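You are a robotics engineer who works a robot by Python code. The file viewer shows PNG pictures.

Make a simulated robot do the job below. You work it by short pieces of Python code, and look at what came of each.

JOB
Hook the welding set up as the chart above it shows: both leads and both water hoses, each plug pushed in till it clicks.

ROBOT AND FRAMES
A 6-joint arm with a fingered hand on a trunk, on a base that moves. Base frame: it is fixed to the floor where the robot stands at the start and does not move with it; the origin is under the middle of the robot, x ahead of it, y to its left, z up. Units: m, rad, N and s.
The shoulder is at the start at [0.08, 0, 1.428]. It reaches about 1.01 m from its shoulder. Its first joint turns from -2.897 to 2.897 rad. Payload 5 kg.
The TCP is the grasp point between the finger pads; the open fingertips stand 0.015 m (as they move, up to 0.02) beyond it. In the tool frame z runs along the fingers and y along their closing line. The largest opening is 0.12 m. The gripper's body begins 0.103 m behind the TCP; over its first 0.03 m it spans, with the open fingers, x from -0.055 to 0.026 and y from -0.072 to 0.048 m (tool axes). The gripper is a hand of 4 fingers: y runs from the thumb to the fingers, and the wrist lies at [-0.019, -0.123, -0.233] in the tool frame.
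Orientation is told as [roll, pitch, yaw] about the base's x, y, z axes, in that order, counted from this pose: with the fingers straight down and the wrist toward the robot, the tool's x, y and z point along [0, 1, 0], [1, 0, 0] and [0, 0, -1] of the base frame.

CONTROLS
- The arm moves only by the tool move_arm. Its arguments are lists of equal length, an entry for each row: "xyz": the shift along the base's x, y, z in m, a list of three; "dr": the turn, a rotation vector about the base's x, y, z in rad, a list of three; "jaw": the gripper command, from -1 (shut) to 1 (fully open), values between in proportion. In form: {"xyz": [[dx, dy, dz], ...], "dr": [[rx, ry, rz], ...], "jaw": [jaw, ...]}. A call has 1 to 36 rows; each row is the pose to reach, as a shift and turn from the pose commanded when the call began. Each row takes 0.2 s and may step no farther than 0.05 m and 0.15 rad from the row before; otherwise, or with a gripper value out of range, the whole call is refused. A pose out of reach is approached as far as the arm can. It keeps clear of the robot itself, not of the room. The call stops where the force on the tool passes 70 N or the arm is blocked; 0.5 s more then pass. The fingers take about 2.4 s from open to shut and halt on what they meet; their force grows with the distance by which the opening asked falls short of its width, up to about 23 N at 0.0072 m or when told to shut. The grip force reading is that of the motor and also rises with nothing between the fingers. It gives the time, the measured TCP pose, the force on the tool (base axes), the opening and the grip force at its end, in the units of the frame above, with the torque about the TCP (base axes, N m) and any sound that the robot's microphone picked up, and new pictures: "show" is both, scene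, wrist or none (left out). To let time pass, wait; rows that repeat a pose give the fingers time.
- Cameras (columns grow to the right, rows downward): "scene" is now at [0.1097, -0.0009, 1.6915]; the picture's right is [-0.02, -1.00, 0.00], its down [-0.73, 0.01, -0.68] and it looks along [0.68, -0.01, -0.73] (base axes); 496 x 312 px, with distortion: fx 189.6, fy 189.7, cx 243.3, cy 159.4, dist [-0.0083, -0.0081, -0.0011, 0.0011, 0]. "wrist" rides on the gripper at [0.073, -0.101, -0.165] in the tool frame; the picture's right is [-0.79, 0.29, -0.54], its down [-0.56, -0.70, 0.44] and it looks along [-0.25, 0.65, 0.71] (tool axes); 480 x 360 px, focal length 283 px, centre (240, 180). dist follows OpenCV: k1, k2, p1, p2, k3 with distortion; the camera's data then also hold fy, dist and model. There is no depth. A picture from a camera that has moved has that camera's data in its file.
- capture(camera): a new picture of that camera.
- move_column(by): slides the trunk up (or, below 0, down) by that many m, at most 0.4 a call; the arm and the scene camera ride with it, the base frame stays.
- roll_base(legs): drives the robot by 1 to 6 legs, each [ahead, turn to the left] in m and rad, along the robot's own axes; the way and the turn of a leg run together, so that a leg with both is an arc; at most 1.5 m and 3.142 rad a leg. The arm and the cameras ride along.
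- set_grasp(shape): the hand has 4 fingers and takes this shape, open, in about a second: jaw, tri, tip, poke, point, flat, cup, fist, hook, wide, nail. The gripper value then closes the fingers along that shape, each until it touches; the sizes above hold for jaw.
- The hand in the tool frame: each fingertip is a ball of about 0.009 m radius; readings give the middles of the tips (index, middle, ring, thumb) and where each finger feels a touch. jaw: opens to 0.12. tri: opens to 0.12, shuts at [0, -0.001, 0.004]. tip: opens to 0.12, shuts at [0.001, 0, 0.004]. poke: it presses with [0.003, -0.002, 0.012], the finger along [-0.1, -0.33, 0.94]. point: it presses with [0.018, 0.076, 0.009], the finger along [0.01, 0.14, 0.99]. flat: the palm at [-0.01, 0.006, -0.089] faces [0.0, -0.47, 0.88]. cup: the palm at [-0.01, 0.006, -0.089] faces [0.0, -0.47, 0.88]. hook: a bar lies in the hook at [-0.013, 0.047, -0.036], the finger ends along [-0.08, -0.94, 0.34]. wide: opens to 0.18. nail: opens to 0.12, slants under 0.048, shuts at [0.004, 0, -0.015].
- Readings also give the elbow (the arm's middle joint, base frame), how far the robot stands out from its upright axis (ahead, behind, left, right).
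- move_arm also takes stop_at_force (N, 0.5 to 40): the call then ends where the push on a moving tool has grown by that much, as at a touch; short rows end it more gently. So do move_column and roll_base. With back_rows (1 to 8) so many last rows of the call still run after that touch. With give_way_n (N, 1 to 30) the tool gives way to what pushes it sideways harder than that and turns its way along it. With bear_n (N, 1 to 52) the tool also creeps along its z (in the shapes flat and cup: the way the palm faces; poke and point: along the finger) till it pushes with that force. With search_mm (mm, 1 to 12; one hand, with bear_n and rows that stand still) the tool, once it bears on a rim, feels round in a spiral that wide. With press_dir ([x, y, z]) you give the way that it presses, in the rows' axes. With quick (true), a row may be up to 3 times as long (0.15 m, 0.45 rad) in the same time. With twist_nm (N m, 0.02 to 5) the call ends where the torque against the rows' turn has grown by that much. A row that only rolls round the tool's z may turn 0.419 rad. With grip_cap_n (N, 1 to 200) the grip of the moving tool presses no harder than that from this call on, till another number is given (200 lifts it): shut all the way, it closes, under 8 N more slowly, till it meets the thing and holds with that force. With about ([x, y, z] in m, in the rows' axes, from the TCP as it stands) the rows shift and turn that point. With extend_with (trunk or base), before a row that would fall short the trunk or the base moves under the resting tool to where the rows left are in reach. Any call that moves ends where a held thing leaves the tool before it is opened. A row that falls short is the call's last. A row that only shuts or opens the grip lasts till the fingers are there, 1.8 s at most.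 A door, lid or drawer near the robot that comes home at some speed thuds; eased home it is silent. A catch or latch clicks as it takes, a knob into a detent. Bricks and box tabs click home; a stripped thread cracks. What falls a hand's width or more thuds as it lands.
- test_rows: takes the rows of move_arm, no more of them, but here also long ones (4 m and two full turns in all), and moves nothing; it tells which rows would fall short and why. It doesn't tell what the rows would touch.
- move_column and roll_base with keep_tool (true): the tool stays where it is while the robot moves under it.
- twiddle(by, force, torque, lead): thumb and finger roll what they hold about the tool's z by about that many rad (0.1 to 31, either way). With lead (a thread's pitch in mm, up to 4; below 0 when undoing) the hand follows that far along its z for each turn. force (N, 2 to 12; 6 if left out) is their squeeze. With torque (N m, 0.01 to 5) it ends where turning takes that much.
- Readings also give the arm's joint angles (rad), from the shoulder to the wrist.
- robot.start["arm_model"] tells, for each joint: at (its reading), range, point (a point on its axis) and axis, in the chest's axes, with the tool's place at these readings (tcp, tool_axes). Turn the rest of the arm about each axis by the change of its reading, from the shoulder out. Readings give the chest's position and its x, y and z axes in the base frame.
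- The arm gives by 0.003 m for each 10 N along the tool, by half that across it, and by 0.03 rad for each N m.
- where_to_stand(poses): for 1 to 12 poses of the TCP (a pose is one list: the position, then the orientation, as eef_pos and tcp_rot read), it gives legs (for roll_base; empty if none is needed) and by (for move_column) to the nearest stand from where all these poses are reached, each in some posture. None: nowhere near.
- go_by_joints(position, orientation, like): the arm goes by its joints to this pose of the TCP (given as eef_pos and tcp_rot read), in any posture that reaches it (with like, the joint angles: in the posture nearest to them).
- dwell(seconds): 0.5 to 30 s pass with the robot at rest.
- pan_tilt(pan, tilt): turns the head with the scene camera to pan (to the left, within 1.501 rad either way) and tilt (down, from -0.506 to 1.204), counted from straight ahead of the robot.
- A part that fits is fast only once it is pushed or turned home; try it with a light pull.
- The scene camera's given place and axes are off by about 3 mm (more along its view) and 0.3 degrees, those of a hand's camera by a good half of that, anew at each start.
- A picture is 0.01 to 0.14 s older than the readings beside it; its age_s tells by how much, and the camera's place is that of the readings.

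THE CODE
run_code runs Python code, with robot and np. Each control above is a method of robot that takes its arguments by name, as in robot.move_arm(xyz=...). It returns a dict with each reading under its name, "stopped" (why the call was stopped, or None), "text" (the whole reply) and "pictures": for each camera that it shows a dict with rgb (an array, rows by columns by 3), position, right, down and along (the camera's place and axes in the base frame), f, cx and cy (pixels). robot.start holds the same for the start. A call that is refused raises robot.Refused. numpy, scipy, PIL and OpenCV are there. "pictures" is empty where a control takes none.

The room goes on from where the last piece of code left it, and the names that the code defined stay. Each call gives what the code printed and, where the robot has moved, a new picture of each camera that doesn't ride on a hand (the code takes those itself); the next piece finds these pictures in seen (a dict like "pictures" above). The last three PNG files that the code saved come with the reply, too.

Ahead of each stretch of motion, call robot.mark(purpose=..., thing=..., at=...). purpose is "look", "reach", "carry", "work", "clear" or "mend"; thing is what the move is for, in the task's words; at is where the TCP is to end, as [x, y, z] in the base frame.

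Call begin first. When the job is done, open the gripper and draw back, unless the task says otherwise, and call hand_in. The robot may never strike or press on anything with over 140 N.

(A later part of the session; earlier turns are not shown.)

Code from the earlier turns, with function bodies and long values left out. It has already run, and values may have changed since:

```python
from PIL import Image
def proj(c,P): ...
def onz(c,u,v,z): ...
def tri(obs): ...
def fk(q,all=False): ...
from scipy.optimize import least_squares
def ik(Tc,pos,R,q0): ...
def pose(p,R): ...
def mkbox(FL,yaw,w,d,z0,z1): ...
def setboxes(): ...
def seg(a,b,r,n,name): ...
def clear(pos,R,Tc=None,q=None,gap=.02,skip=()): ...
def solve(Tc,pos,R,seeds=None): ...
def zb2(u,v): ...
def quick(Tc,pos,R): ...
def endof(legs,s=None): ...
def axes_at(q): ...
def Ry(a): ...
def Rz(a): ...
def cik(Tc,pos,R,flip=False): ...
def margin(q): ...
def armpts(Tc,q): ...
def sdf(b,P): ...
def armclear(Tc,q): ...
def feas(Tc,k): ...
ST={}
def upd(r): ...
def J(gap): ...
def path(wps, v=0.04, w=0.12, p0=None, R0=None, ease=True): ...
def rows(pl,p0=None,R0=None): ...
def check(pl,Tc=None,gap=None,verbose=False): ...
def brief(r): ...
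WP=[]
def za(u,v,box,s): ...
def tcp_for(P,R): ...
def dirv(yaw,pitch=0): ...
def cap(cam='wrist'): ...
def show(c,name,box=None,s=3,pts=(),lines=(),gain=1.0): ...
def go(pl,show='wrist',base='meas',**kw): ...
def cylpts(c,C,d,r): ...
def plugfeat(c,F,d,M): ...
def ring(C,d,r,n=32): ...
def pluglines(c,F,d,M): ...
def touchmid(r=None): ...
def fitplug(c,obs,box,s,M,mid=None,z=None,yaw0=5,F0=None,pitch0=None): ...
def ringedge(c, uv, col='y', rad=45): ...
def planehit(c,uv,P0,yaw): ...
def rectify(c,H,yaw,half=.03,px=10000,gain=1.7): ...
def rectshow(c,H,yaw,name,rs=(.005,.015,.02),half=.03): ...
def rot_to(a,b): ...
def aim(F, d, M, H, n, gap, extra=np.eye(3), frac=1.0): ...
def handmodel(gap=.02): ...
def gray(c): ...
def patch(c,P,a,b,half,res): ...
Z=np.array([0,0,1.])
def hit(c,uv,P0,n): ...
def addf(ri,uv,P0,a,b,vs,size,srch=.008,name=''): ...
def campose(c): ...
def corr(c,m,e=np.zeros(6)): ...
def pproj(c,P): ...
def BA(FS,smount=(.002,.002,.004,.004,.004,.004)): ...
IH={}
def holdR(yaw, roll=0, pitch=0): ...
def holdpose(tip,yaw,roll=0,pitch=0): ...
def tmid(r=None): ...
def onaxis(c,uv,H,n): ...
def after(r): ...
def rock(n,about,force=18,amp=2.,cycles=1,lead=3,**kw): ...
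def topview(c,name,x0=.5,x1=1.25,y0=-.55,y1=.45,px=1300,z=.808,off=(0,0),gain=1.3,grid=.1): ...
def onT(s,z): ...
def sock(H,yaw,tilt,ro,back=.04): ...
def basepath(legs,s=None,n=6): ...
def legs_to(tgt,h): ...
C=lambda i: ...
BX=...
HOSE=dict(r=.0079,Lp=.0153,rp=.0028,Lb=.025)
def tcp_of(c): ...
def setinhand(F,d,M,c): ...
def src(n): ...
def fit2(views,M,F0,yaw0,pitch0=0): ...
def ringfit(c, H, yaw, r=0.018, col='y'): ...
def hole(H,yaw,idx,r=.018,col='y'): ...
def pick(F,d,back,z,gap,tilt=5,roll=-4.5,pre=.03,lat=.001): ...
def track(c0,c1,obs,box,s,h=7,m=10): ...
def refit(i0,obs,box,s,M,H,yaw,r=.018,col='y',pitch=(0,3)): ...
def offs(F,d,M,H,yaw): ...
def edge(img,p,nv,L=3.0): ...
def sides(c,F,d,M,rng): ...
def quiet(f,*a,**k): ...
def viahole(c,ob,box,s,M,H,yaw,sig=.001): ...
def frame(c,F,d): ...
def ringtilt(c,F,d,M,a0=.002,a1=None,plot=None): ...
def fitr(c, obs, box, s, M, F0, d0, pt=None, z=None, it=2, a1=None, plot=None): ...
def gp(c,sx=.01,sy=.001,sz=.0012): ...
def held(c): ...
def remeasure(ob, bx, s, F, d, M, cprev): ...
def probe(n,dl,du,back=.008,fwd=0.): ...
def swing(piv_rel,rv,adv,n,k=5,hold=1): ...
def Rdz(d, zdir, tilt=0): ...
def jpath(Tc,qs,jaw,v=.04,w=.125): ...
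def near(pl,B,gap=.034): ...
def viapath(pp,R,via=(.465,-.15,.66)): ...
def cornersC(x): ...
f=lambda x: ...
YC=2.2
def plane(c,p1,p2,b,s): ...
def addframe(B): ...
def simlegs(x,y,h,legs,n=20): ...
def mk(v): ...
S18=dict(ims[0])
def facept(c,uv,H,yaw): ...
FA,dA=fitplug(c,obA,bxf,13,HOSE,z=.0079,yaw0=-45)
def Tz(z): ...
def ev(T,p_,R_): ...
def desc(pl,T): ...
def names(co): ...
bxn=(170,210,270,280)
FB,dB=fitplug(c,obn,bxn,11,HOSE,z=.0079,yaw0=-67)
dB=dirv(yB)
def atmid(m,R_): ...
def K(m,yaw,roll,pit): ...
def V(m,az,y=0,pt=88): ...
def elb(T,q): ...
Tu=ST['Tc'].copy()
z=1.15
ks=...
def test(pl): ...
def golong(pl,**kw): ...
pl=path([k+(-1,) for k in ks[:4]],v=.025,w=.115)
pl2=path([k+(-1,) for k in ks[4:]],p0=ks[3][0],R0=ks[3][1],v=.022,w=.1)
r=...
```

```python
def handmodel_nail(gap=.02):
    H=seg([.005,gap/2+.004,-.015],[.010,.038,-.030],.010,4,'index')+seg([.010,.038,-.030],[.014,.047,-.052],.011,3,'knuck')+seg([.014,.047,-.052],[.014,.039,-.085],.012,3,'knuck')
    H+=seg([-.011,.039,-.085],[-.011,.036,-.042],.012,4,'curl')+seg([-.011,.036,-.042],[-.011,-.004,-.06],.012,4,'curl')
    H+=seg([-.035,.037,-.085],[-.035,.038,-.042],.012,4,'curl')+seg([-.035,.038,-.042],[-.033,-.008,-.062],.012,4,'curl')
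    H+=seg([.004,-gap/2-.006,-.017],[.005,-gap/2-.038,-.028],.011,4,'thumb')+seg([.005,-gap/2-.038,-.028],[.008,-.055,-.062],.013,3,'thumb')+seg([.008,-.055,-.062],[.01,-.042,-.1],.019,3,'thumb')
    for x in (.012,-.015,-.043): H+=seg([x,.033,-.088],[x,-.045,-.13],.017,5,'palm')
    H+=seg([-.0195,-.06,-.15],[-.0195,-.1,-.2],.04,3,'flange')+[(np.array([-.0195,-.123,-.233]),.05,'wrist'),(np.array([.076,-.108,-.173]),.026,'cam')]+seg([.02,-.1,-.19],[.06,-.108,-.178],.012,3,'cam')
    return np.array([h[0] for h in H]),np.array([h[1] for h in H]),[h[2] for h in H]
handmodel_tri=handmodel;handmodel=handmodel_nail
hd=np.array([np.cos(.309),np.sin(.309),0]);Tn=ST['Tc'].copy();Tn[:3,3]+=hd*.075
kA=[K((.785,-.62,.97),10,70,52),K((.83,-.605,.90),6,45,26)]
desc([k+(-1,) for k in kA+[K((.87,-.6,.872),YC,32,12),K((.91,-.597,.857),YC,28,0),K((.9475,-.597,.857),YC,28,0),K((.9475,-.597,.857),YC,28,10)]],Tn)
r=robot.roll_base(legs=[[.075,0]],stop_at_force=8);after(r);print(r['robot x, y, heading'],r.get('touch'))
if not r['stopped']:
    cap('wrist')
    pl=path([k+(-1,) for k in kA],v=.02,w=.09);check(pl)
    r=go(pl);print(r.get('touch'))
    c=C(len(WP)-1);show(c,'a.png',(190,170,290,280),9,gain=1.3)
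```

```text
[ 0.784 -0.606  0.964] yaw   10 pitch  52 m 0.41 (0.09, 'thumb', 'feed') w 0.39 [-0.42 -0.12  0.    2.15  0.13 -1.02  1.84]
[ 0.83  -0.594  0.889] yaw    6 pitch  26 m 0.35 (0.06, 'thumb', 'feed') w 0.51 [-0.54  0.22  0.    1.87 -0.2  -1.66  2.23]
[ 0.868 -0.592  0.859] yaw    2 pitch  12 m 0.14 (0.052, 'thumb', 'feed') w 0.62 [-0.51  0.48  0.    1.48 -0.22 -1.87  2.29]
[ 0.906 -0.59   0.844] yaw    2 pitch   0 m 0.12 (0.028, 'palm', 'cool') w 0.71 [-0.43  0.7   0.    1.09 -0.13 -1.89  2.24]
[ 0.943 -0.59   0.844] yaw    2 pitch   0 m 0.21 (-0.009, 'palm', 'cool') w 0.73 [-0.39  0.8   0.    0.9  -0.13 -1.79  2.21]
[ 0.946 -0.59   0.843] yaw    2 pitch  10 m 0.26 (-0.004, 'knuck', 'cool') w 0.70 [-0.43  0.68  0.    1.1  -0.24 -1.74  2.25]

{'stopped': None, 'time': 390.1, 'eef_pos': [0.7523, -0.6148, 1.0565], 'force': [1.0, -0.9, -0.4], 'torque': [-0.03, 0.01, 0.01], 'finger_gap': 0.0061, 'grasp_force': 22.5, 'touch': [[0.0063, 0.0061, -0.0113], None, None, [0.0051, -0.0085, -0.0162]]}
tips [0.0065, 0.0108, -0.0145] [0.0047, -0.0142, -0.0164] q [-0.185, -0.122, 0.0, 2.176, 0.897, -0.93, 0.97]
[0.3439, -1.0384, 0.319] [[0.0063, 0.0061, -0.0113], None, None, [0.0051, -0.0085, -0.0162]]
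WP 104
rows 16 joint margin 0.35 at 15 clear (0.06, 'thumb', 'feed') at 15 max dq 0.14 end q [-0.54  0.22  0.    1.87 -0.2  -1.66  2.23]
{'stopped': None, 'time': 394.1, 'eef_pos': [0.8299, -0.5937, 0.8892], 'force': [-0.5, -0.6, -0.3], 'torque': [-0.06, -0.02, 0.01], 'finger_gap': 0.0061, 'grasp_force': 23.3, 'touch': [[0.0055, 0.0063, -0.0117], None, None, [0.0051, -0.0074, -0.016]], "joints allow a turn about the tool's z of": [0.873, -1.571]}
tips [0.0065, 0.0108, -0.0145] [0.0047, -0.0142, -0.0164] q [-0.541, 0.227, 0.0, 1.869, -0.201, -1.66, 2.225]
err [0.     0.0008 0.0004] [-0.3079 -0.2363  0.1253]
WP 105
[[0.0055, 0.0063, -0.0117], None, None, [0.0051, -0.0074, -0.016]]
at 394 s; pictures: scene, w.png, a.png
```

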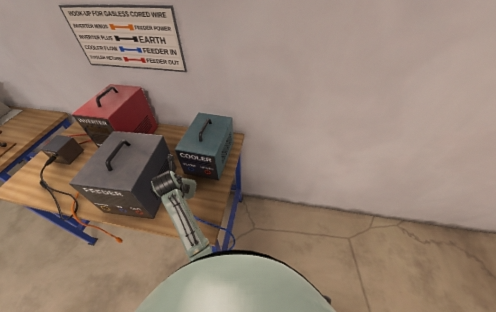

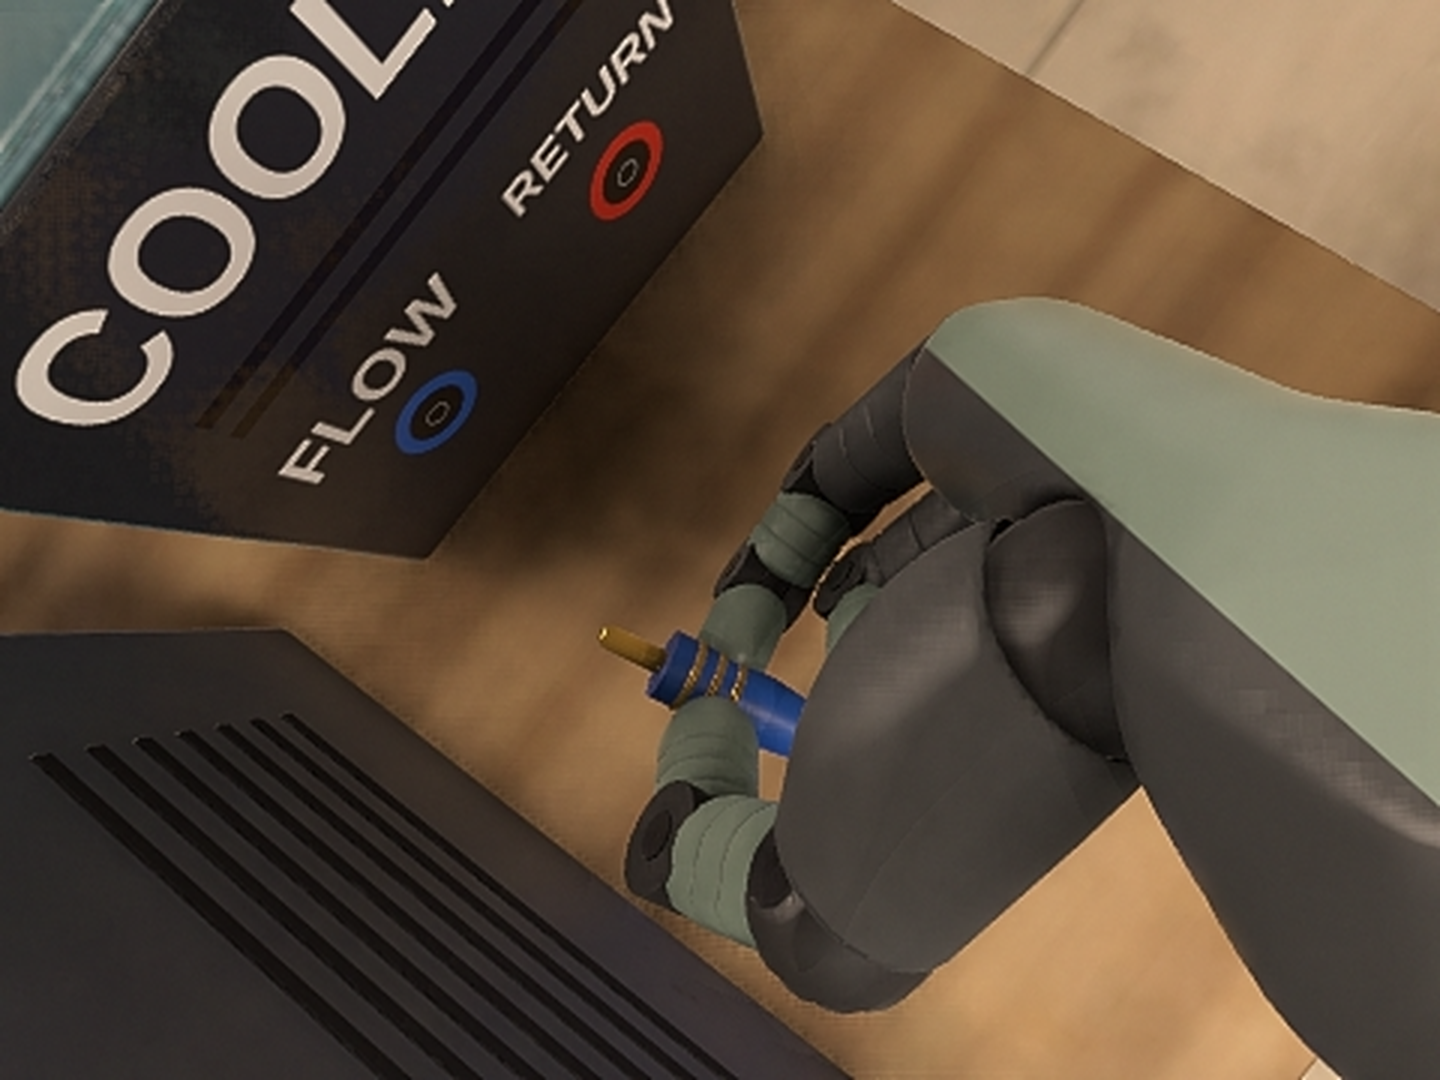

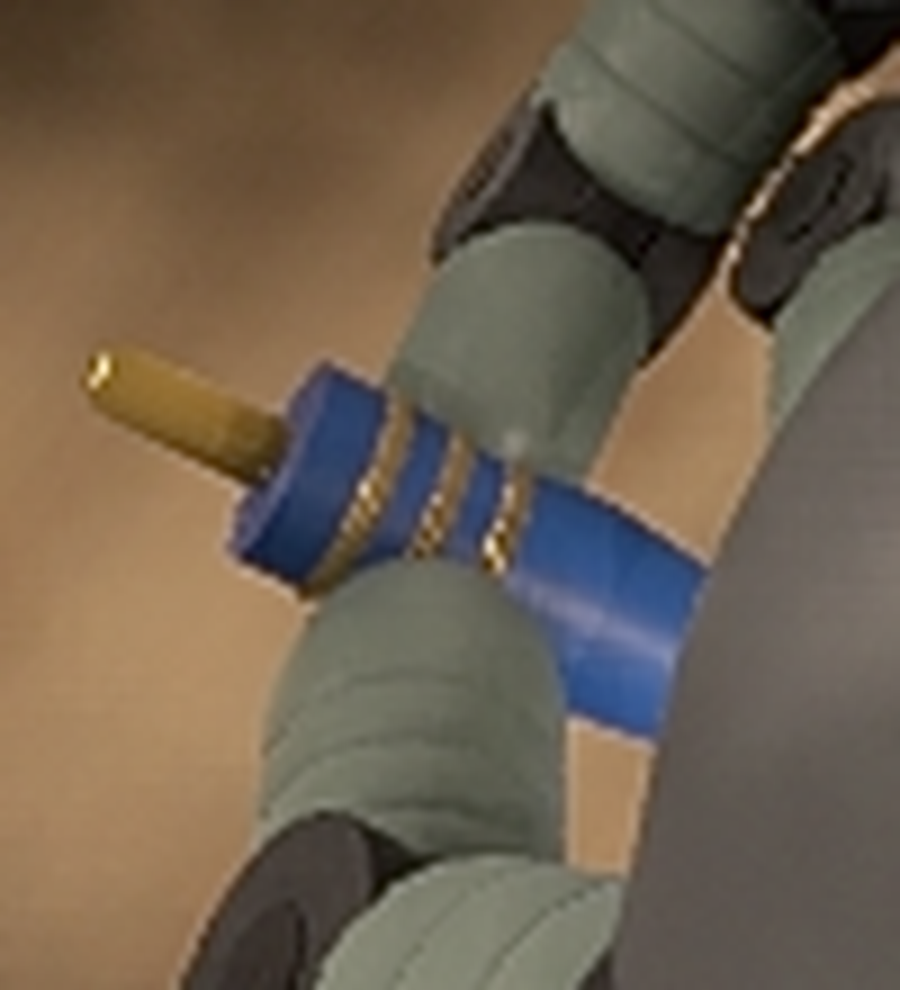

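```python
S21=seen['scene'];show(S21,'b.png',(140,150,270,270),8,gain=1.2)
HF0=np.array([.9634,-.595,.857]);HR0=np.array([.967,-.687,.857])
HF=hole(HF0,YC,[103,104,105],r=.0125,col='b');HR=hole(HR0,YC,[103,104,105],r=.0125,col='r')
c=C(105);bxp=(190,170,290,280);obp=dict(tip=(86,365),fu=(330,362),fl=(228,548),ru=(592,488))
GP=np.array([.0053,-.0008,-.0137])
p_,R_=tcp_of(c)
F,d=fitr(c,obp,bxp,9,HOSE,p_+R_@IH['F'],R_@IH['d'],pt=gp(c),it=2);setinhand(F,d,HOSE,c)
show(c,'a.png',bxp,9,gain=1.3,lines=pluglines(c,F,d,HOSE))
im=Image.new('RGB',(1500,1000))
for k,i in enumerate((103,104,105)):
    for j,H_ in enumerate((HF,HR)):
        u,v=proj(C(i),H_);show(C(i),'t.png',(int(u)-20,int(v)-20,int(u)+20,int(v)+20),12,gain=1.5,pts=[H_],lines=[ring(H_,dirv(YC),.015)]);im.paste(Image.open('t.png'),(k*500,j*500))
im.save('c.png')
```

```text
103 [ 0.9631 -0.588   0.8497] scale 0.993
  104 [ 0.9632 -0.5904  0.8641] scale 1.032
  105 [ 0.9631 -0.5876  0.8658] scale 0.933
[ 0.976  -0.5808  0.8438] [0.0046, 0.0042, 0.0022]
  103 [ 0.9668 -0.6805  0.8502] scale 1.034
  104 [ 0.9667 -0.6805  0.85  ] scale 1.000
  105 [ 0.9673 -0.6943  0.8607] scale 0.428
[ 0.9537 -0.6885  0.869 ] [0.0049, 0.0026, 0.0074]
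rings 0.0 -9.0 0.43 | rings 0.0 0.0 0.46 | F [ 0.8463 -0.5983  0.904 ] yaw 15.4 pitch 22.4 res [ 1.1  0.4 -3.2 -1.8 -1.   0.3  3.2  1.2  0.  -0.6 -1.1  0.6]
in hand F [ 0.0222 -0.0012 -0.0098] d [ 0.9874 -0.0622  0.1452] tilt 8.4 skew 3.6
at 394 s; pictures: a.png, t.png, c.png
```

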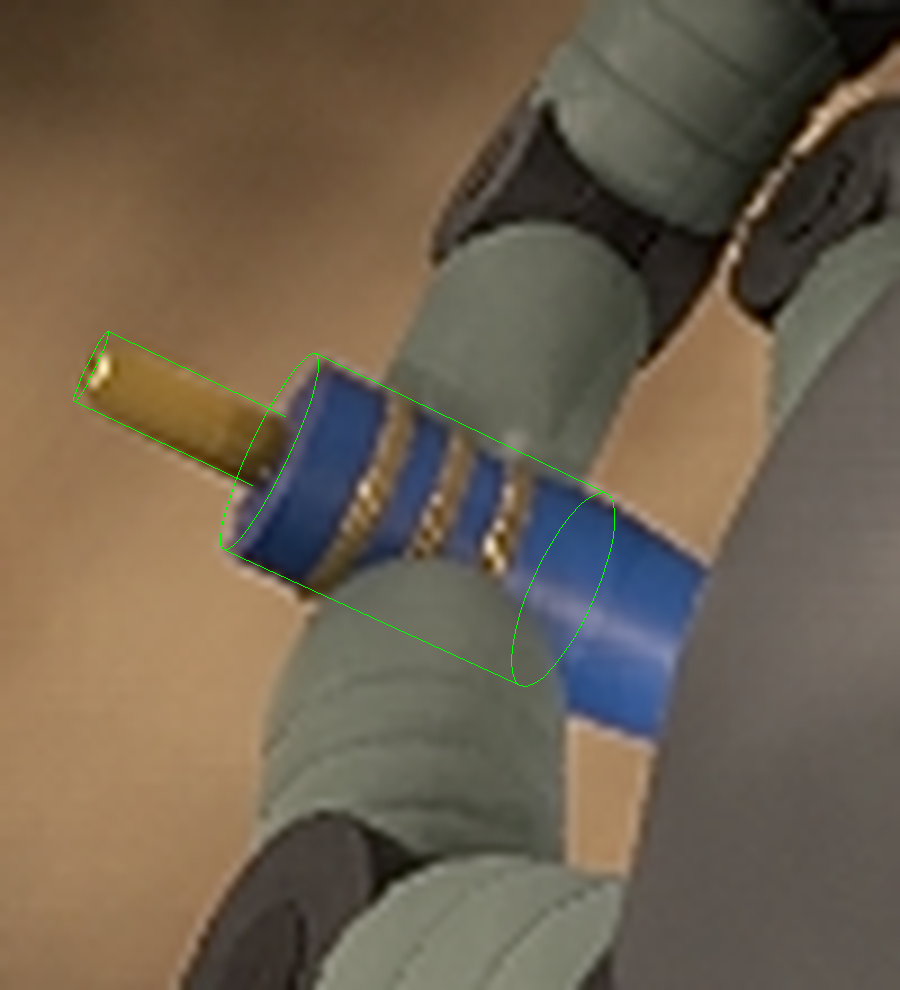

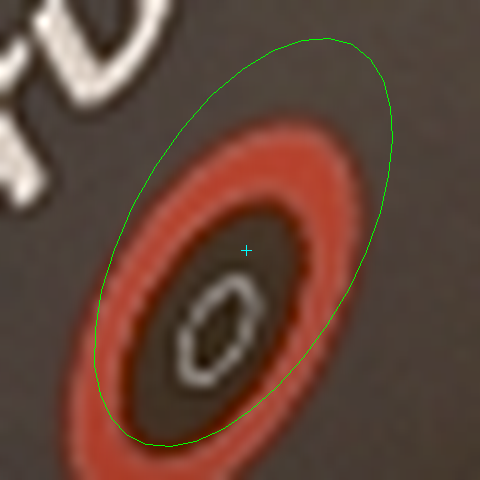

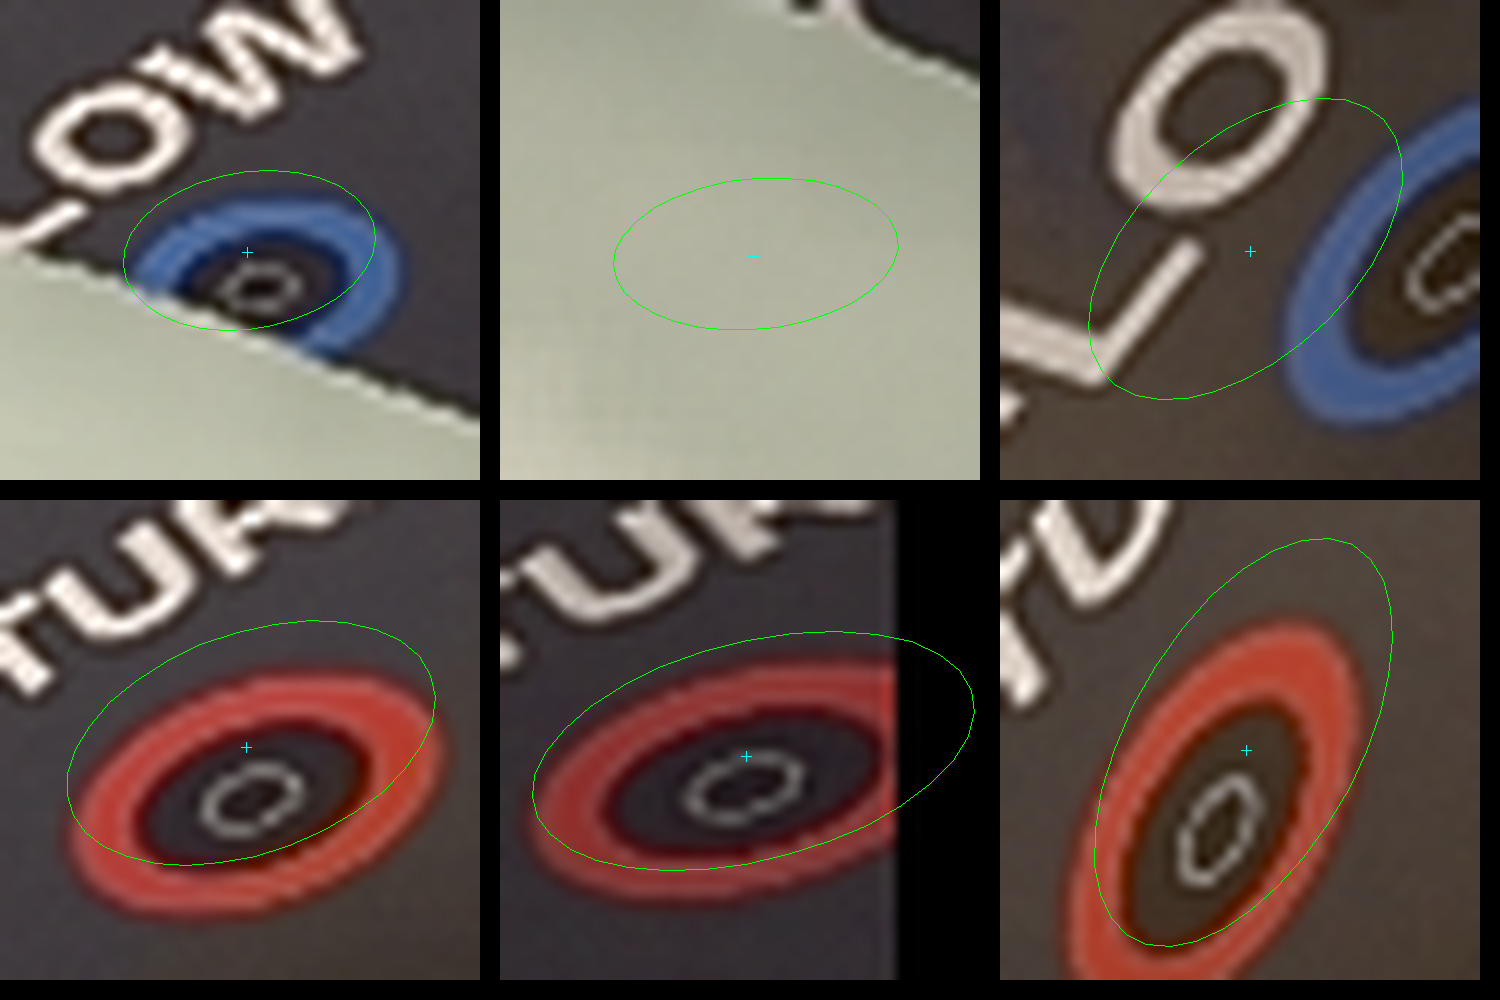

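```python
def org(i,H_): u,v=proj(C(i),H_);return (int(u)-20,int(v)-20)
oR=[(C(i),*za(*uv,org(i,HR),12)) for i,uv in [(103,(252,300)),(104,(244,287)),(105,(218,330))]]
oF=[(C(103),*za(260,286,org(103,HF),12)),(C(105),*za(437,412,(0,0),3))]
HR,e=tri(oR);print(HR,e);HF,e=tri(oF);print(HF,e)
print('with scene',tri(oR+[(S18,*za(1276,68,(0,0),7))]))
uv,P,k=ringfit(C(105),HF,YC,.0125,'b');print(P,k);oF[1]=(C(105),*uv);HF,e=tri(oF);print(HF,e)
HR=hole(HR,YC,[103,105],r=.0125,col='r')
print(np.degrees(np.arctan2(*(HR-HF)[[0,1]]*[1,-1])),np.linalg.norm(HR-HF))
c=C(105)
print('bottom corners',onz(c,*za(428,558,(0,0),3),.8),onz(c,*za(763,133,(0,0),3),.8))
im=Image.new('RGB',(1500,1000))
for k,i in enumerate((103,104,105)):
    for j,H_ in enumerate((HF,HR)):
        u,v=proj(C(i),H_);show(C(i),'t.png',(int(u)-20,int(v)-20,int(u)+20,int(v)+20),12,gain=1.5,pts=[H_],lines=[ring(H_,dirv(YC),.015)]);im.paste(Image.open('t.png'),(k*500,j*500))
im.save('c.png');show(S21,'b.png',(140,150,270,270),8,gain=1.2)
```

```text
[ 0.9573 -0.6848  0.8597] [0.0006, 0.0008, 0.0002]
[ 0.9525 -0.5949  0.8599] [0.0001, 0.0001]
with scene (array([ 0.9545, -0.6863,  0.8645]), [0.0022, 0.0002, 0.0023, 0.0037])
[ 0.9525 -0.5949  0.8602] 0.9983470916712948
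[ 0.9527 -0.5947  0.8597] [0.0001, 0.0001]
  103 [ 0.9572 -0.6844  0.8591] scale 1.002
  105 [ 0.9573 -0.6848  0.8597] scale 0.996
[ 0.9572 -0.6847  0.8595] [0.0003, 0.0003]
2.822087932246985 0.09002727957551189
bottom corners [ 0.9521 -0.5421  0.8   ] [ 0.9629 -0.7384  0.8   ]
at 394 s; pictures: t.png, c.png, b.png
```

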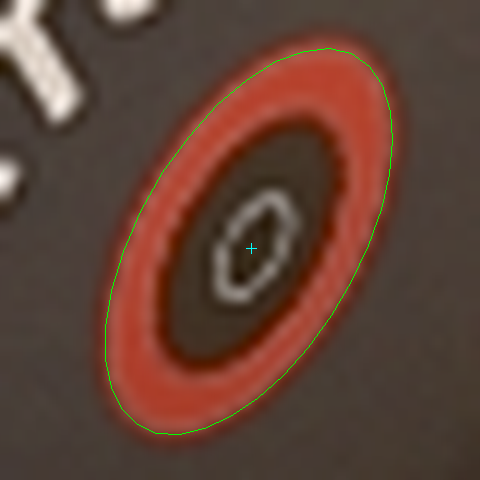

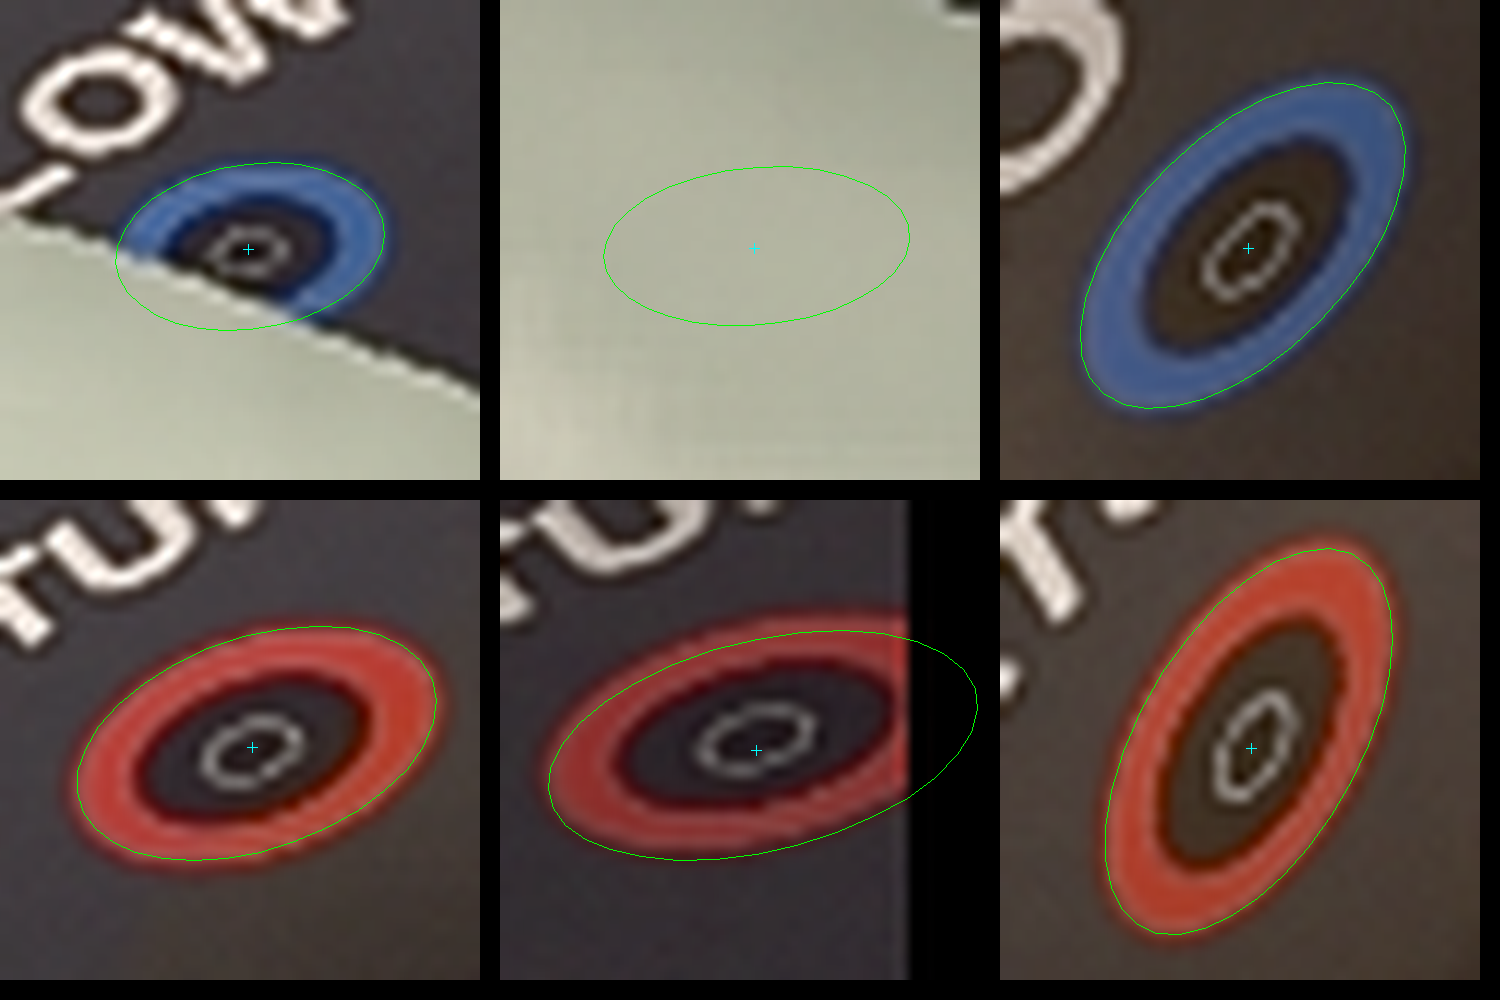

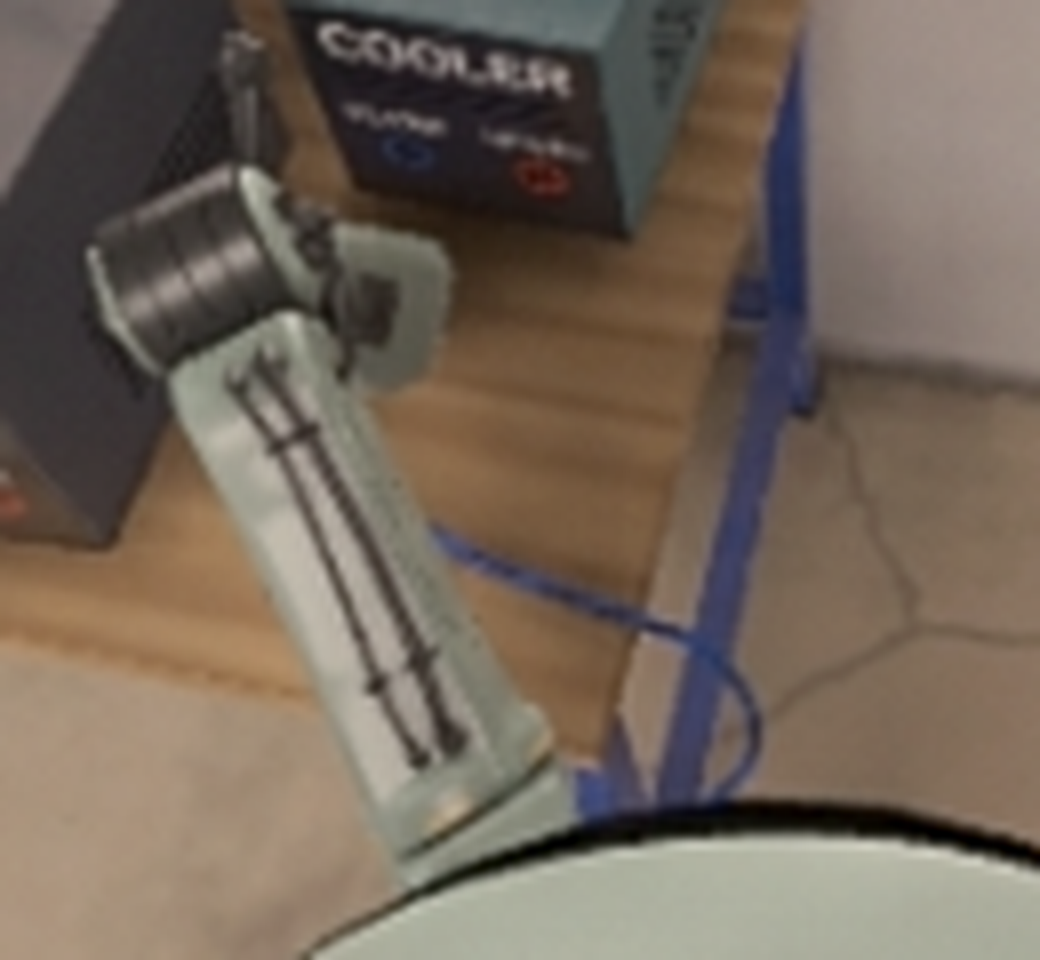

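```python
YC=3.0;nC=dirv(YC);BX['cool']=((.951,-.542),3.0,.197,.3,.182);BOX=addframe(setboxes())
HF=np.array([.9530,-.5947,.859]);HR=np.array([.9575,-.6847,.859])
dd=np.array([.993,-.06,.10]);IH.update(F=np.array([.022,-.001,-.011]),d=dd/np.linalg.norm(dd))
pe,Re=holdpose(HF-nC*.015,YC,30,5)
pm,Rm=holdpose(HF-nC*.055+Z*.014+np.array([0,-.002,0]),YC+4,37,14)
pl=path([(pm,Rm,-1),(pe,Re,-1)],v=.016,w=.07);check(pl)
pz=pe+nC*.0296;q=cik(ST['Tc'],pz,Re);print('home',margin(q),clear(pz,Re,ST['Tc'],q))
robot.mark(purpose='carry',thing='blue hose plug to the FLOW socket',at=[float(x) for x in pe])
r=go(pl+[pl[-1]]);print(r.get('touch'))
c=C(len(WP)-1);show(c,'a.png',(160,160,290,280),8,gain=1.4,pts=[HF],lines=[ring(HF,nC,.015),ring(HF,nC,.0033)])
```

```text
rows 9 joint margin 0.16 at 8 clear (0.033, 'thumb', 'cool') at 8 max dq 0.10 end q [-0.46  0.59  0.    1.27 -0.19 -1.84  2.35]
home 0.2206503427731299 [(0.004, 'thumb', 'cool'), (0.041, 'knuck', 'table')]
{'stopped': None, 'time': 396.7, 'eef_pos': [0.9022, -0.5913, 0.8455], 'force': [-0.2, -1.1, -1.2], 'torque': [-0.01, -0.05, 0.06], 'finger_gap': 0.0061, 'grasp_force': 22.8, 'touch': [[0.0037, 0.0066, -0.0122], None, None, [0.0049, -0.0081, -0.0158]], "joints allow a turn about the tool's z of": [0.698, -5.061]}
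tips [0.0065, 0.0108, -0.0145] [0.0037, -0.0146, -0.0172] q [-0.459, 0.595, 0.0, 1.267, -0.185, -1.845, 2.356]
err [-0.0012 -0.0008  0.0008] [-0.0859  0.1656 -0.3006]
WP 106
[[0.0037, 0.0066, -0.0122], None, None, [0.0049, -0.0081, -0.0158]]
at 397 s; pictures: scene, w.png, a.png
```

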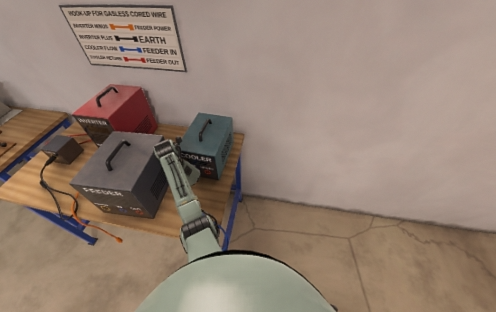

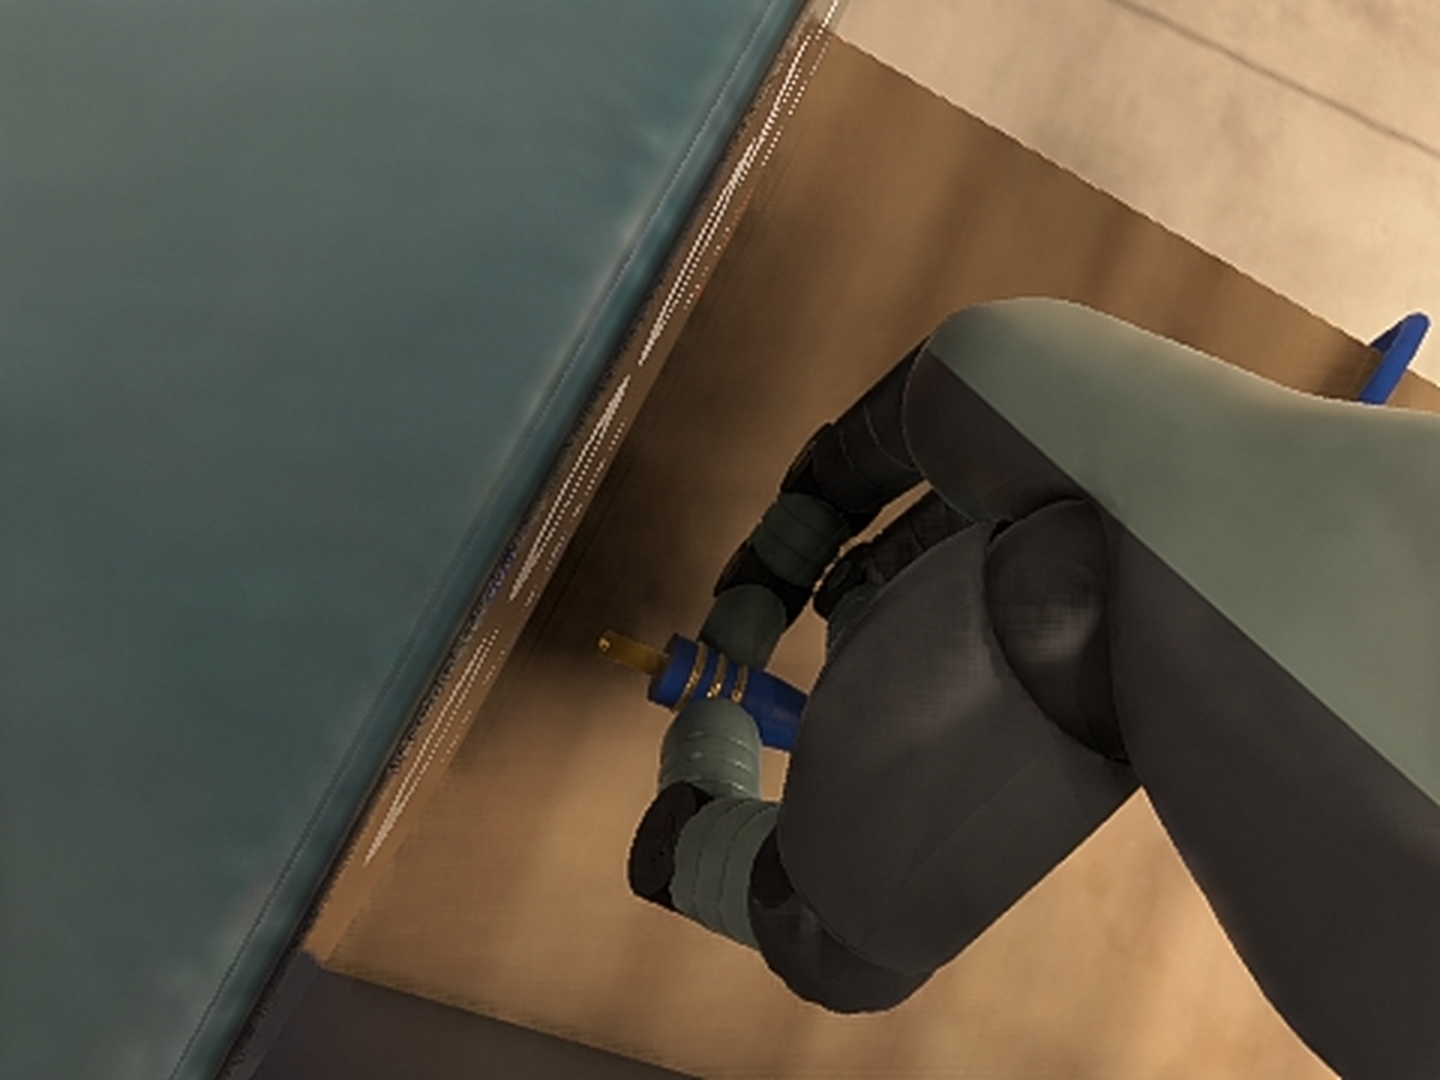

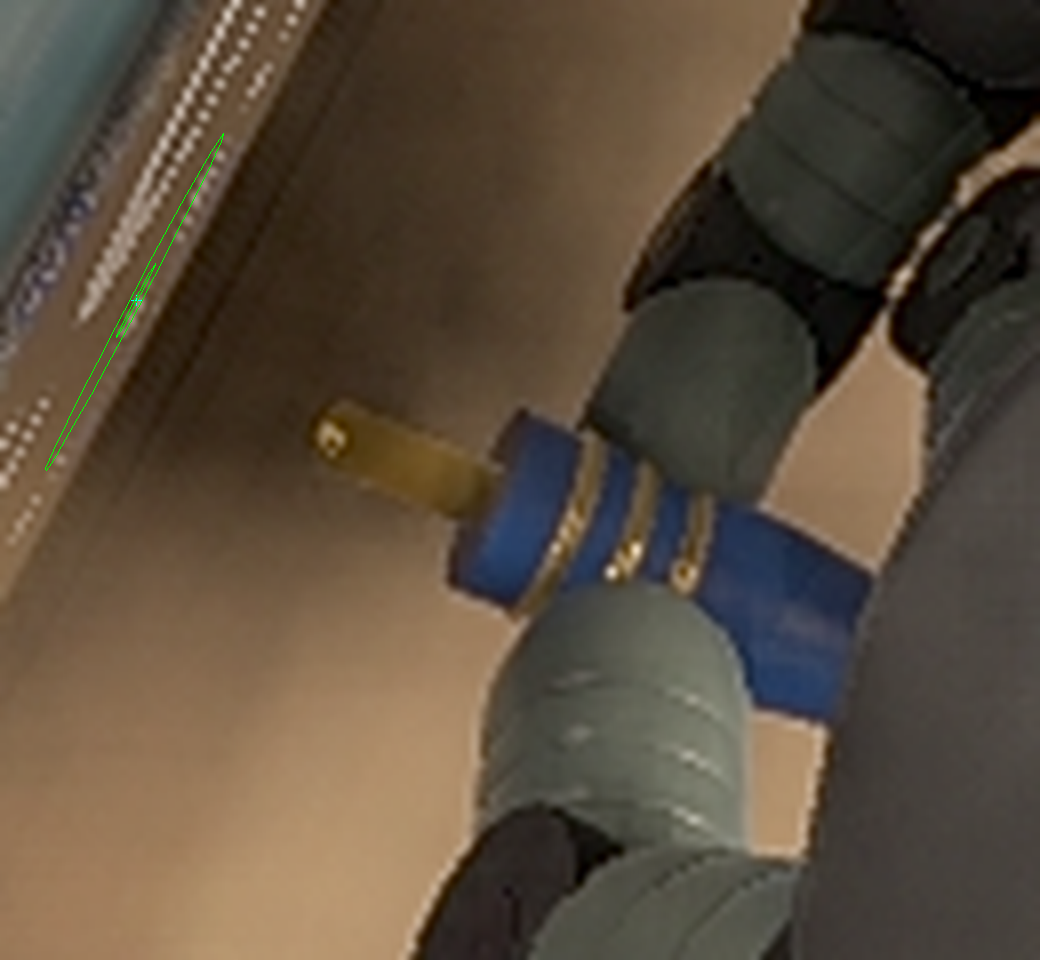

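```python
from scipy.ndimage import map_coordinates
def samp(img,uv): return map_coordinates(img,[uv[...,1],uv[...,0]],order=3,mode='nearest')
def ringobs(c,F,d,M,A,rr=None,win=.0026):
    im=c['rgb'].astype(float);g=(im[...,0]+im[...,1])/2-im[...,2] if M.get('col','b')=='b' else im[...,1]-im[...,0]*.55
    m,n=frame(c,F,d);rr=rr or M['r']+.0002;out=[];ts=np.linspace(-win,win,27)
    for k,a in enumerate(A):
        for ph in np.radians(np.arange(-64,65,8)):
            P=F-d*a+rr*(np.cos(ph)*m+np.sin(ph)*n);uv=proj(c,P[None]-d[None]*ts[:,None]);v=samp(g,uv)
            base=(v[:3].mean()+v[-3:].mean())/2
            if M.get('col','b')=='b' and max(v[:3].mean(),v[-3:].mean())>-12: continue
            w=np.clip(v-base-.35*(v.max()-base),0,None)
            if v.max()-base<20: continue
            t0=(w*ts).sum()/w.sum();out.append((k,ph,proj(c,P-d*t0)))
    return out
def edgeobs(c,F,d,M,spans):
    im=c['rgb'].astype(float);out=[]
    for side,a0,a1,r_ in spans:
        for a in np.linspace(a0,a1,6):
            P=cylpts(c,F-d*a,d,r_)[side];u=proj(c,P);tv=proj(c,P+d*.001)-u;nv=np.array([tv[1],-tv[0]]);nv/=np.linalg.norm(nv)
            if nv@(u-proj(c,F-d*a))<0: nv=-nv
            ts=np.linspace(-3,3,25);pr=np.stack([samp(im[...,k],u[None]+ts[:,None]*nv[None]) for k in range(3)],1)
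            ins,ou=pr[:4].mean(0),pr[-4:].mean(0);dv=ou-ins
            if np.linalg.norm(dv)<18: continue
            f=np.clip((pr-ins)@dv/(dv@dv),0,1);t0=3-f.mean()*6
            out.append((side,a,r_,u+nv*t0,nv))
    return out
def finefit(c,F,d,M,A,spans,pt=None,z=None,freeA=False,it=3,tip=None,verbose=True):
    x=np.r_[F,np.degrees(np.arctan2(d[1],d[0])),np.degrees(np.arcsin(d[2])),A]
    for _ in range(it):
        F_,d_=x[:3],dirv(x[3],x[4]);ro=ringobs(c,F_,d_,M,x[5:]);eo=edgeobs(c,F_,d_,M,spans)
        def res(y):
            F,d=y[:3],dirv(y[3],y[4]);m,n=frame(c,F,d);e=[]
            tv=proj(c,F+d*.001)-proj(c,F);tv/=np.linalg.norm(tv)
            for k,ph,uv in ro: e.append((proj(c,F-d*y[5+k]+(M['r']+.0002)*(np.cos(ph)*m+np.sin(ph)*n))-uv)@tv/.35)
            for side,a,r_,uv,nv in eo: e.append((proj(c,cylpts(c,F-d*a,d,r_)[side])-uv)@nv/.7)
            e+=list((y[5:]-np.array(A))/(.002 if freeA else .00005))
            if tip is not None: e+=list((proj(c,F+d*M['Lp'])-tip)/.6)
            if pt is not None: w=pt[0]-F;e+=list(pt[1]@(w-(w@d)*d))
            if z is not None: e+=[(F[2]-z)/.0001]
            return np.array(e)
        s_=least_squares(res,x,x_scale=[.001]*3+[1,1]+[.001]*len(A),loss='soft_l1');x=s_.x
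    sd=np.sqrt(np.diag(np.linalg.inv(s_.jac.T@s_.jac)))
    if verbose: print('F',x[:3],'yaw %.1f pitch %.1f'%(x[3],x[4]),'A',x[5:],'sd',sd[:5].round(4),'n',len(ro),len(eo),'rms %.2f'%np.sqrt((s_.fun**2).mean()))
    return x[:3],dirv(x[3],x[4]),x[5:]
SP=[(0,.001,.004,.0079),(1,.001,.004,.0079),(0,.0195,.024,.0079),(0,-.011,-.004,.0028),(1,-.011,-.004,.0028)]
A0=[.0062,.012,.0178]
for i,F_,d_,tp in [(98,FB,dB,za(108,178,bxn,11)),(93,FA,dA,None),(94,FA,dA,None)]:
    F1,d1,A1=finefit(C(i),F_,d_,HOSE,A0,SP+[(1,.0195,.024,.0079)],z=.0079,freeA=True,tip=None if tp is None else np.array(tp))
```

```text
F [ 0.779  -1.1198  0.0079] yaw -65.5 pitch 2.5 A [0.0064 0.0114 0.0163] sd [0.0002 0.0004 0.0001 0.7971 1.484 ] n 49 36 rms 0.49
F [ 0.8353 -0.9877  0.0079] yaw -42.1 pitch 2.6 A [0.007  0.012  0.0171] sd [0.0009 0.0008 0.0001 0.7189 1.4096] n 51 36 rms 0.39
F [ 0.8355 -0.9869  0.0079] yaw -42.6 pitch 2.0 A [0.007 0.012 0.017] sd [0.0009 0.0009 0.0001 0.7891 1.3141] n 50 36 rms 0.37
at 397 s; pictures: none, as the robot has not moved
```

```python
AH=[.0068,.0118,.0168]
print('no depth constraint, floor pictures (true z .0079):')
for i,F_,d_ in [(98,FB,dB),(99,FB,dB),(93,FA,dA),(94,FA,dA)]:
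    F1,d1,_=finefit(C(i),F_,d_,HOSE,AH,SP+[(1,.0195,.024,.0079)])
GP=np.array([.005,-.0008,-.0137])
bx6=(160,160,290,280)
for i,tp in [(100,za(112,345,(190,170),9)),(105,za(86,365,bxp,9)),(106,za(315,420,bx6,8))]:
    c=C(i);p_,R_=tcp_of(c)
    ob=dict(tip=(315,420),fu=(522,410),fl=(445,585)) if i==106 else dict(tip=(86,365),fu=(330,362),fl=(228,548)) if i==105 else dict(tip=(112,345),fu=(345,350),fl=(236,533))
    F0,d0=fitr(c,ob,bx6 if i==106 else bxp,8 if i==106 else 9,HOSE,p_+R_@IH['F'],R_@IH['d'],pt=gp(c),it=0)
    for pt in (None,gp(c)):
        F,d,_=finefit(c,F0,d0,HOSE,AH,SP,pt=pt);Ft=R_.T@(F-p_);dt=R_.T@d
        print('   ',i,'tool F',Ft,'d',dt,'at pinch',Ft-dt*(Ft[0]-.005)/dt[0],'offs',offs(F,d,HOSE,HF,YC))
show(c,'a.png',bx6,8,gain=1.4,lines=pluglines(c,F,d,HOSE)+[ring(F-d*a,d,.0081) for a in AH])
```

```text
no depth constraint, floor pictures (true z .0079):
F [ 0.7779 -1.1202  0.0058] yaw -65.7 pitch 2.0 A [0.0068 0.0118 0.0168] sd [0.0012 0.0001 0.002  0.7159 1.2485] n 51 36 rms 0.45
F [ 0.7811 -1.1212  0.0108] yaw -64.7 pitch 3.5 A [0.0068 0.0118 0.0168] sd [0.0012 0.0002 0.0015 0.7875 1.1656] n 44 36 rms 0.54
F [ 0.8347 -0.9876  0.0071] yaw -42.4 pitch 1.8 A [0.0068 0.0118 0.0168] sd [0.0011 0.0004 0.0021 0.6679 1.2782] n 51 36 rms 0.42
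F [ 0.8357 -0.9867  0.0085] yaw -42.3 pitch 2.4 A [0.0068 0.0118 0.0168] sd [0.0011 0.0003 0.0018 0.7374 1.2012] n 49 36 rms 0.36
F [ 0.7791 -1.1203  0.0352] yaw -64.1 pitch -4.7 res [ 0.9 -0.2 -0.7 -0.7 -0.2  0.9  0.   0.1 -0.  -0.2]
F [ 0.7783 -1.1202  0.0339] yaw -63.5 pitch -5.5 A [0.0068 0.0118 0.0168] sd [0.0015 0.0003 0.0019 0.9116 1.7697] n 28 29 rms 0.33
    100 tool F [ 0.0216 -0.0006 -0.0108] d [ 0.9947 -0.03    0.098 ] at pinch [ 0.005  -0.0001 -0.0125] offs [-0.1961 -0.529  -0.8265]
F [ 0.7791 -1.1203  0.0349] yaw -63.4 pitch -5.1 A [0.0068 0.0118 0.0168] sd [0.0008 0.0002 0.001  0.8725 1.632 ] n 28 29 rms 0.35
    100 tool F [ 0.022  -0.0012 -0.0118] d [ 0.9953 -0.0328  0.0914] at pinch [ 0.005  -0.0007 -0.0134] offs [-0.1953 -0.5292 -0.8254]
F [ 0.8456 -0.5988  0.9061] yaw 14.0 pitch 23.6 res [ 2.2  0.1 -1.7 -1.3 -0.5  1.   0.   0.6 -0.  -0.2]
F [ 0.846  -0.5979  0.9034] yaw 15.4 pitch 19.5 A [0.0068 0.0118 0.0168] sd [0.0002 0.0004 0.0022 0.7257 1.9131] n 28 30 rms 0.30
    105 tool F [ 0.0217 -0.0012 -0.0092] d [ 0.9828 -0.0288  0.1823] at pinch [ 0.005  -0.0007 -0.0123] offs [-0.0935  0.0053  0.0493]
F [ 0.846  -0.5981  0.9043] yaw 15.3 pitch 19.8 A [0.0068 0.0118 0.0168] sd [0.0001 0.0003 0.0013 0.6829 1.8384] n 28 30 rms 0.31
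    105 tool F [ 0.0221 -0.0016 -0.0099] d [ 0.9836 -0.031   0.1779] at pinch [ 0.005  -0.0011 -0.013 ] offs [-0.0936  0.0052  0.0502]
F [ 0.9209 -0.5947  0.8577] yaw 5.5 pitch 4.2 res [ 1.1  0.8 -0.3 -0.9 -0.7 -0.1  0.   0.7 -0.2 -0.2]
F [ 0.9211 -0.5946  0.8573] yaw 6.2 pitch 1.3 A [0.0068 0.0118 0.0168] sd [0.0007 0.0001 0.0025 0.4888 2.6354] n 24 27 rms 0.30
    106 tool F [ 0.0222 -0.0031 -0.0107] d [ 0.9801 -0.0809  0.1813] at pinch [ 0.005  -0.0017 -0.0139] offs [-0.0172  0.0026 -0.0014]
F [ 0.921  -0.5946  0.8566] yaw 6.3 pitch 1.0 A [0.0068 0.0118 0.0168] sd [0.0005 0.0001 0.0014 0.4769 2.4995] n 24 27 rms 0.31
    106 tool F [ 0.0219 -0.0027 -0.0102] d [ 0.9791 -0.0793  0.1871] at pinch [ 0.005  -0.0013 -0.0134] offs [-0.0174  0.0026 -0.0022]
at 397 s; pictures: a.png
```

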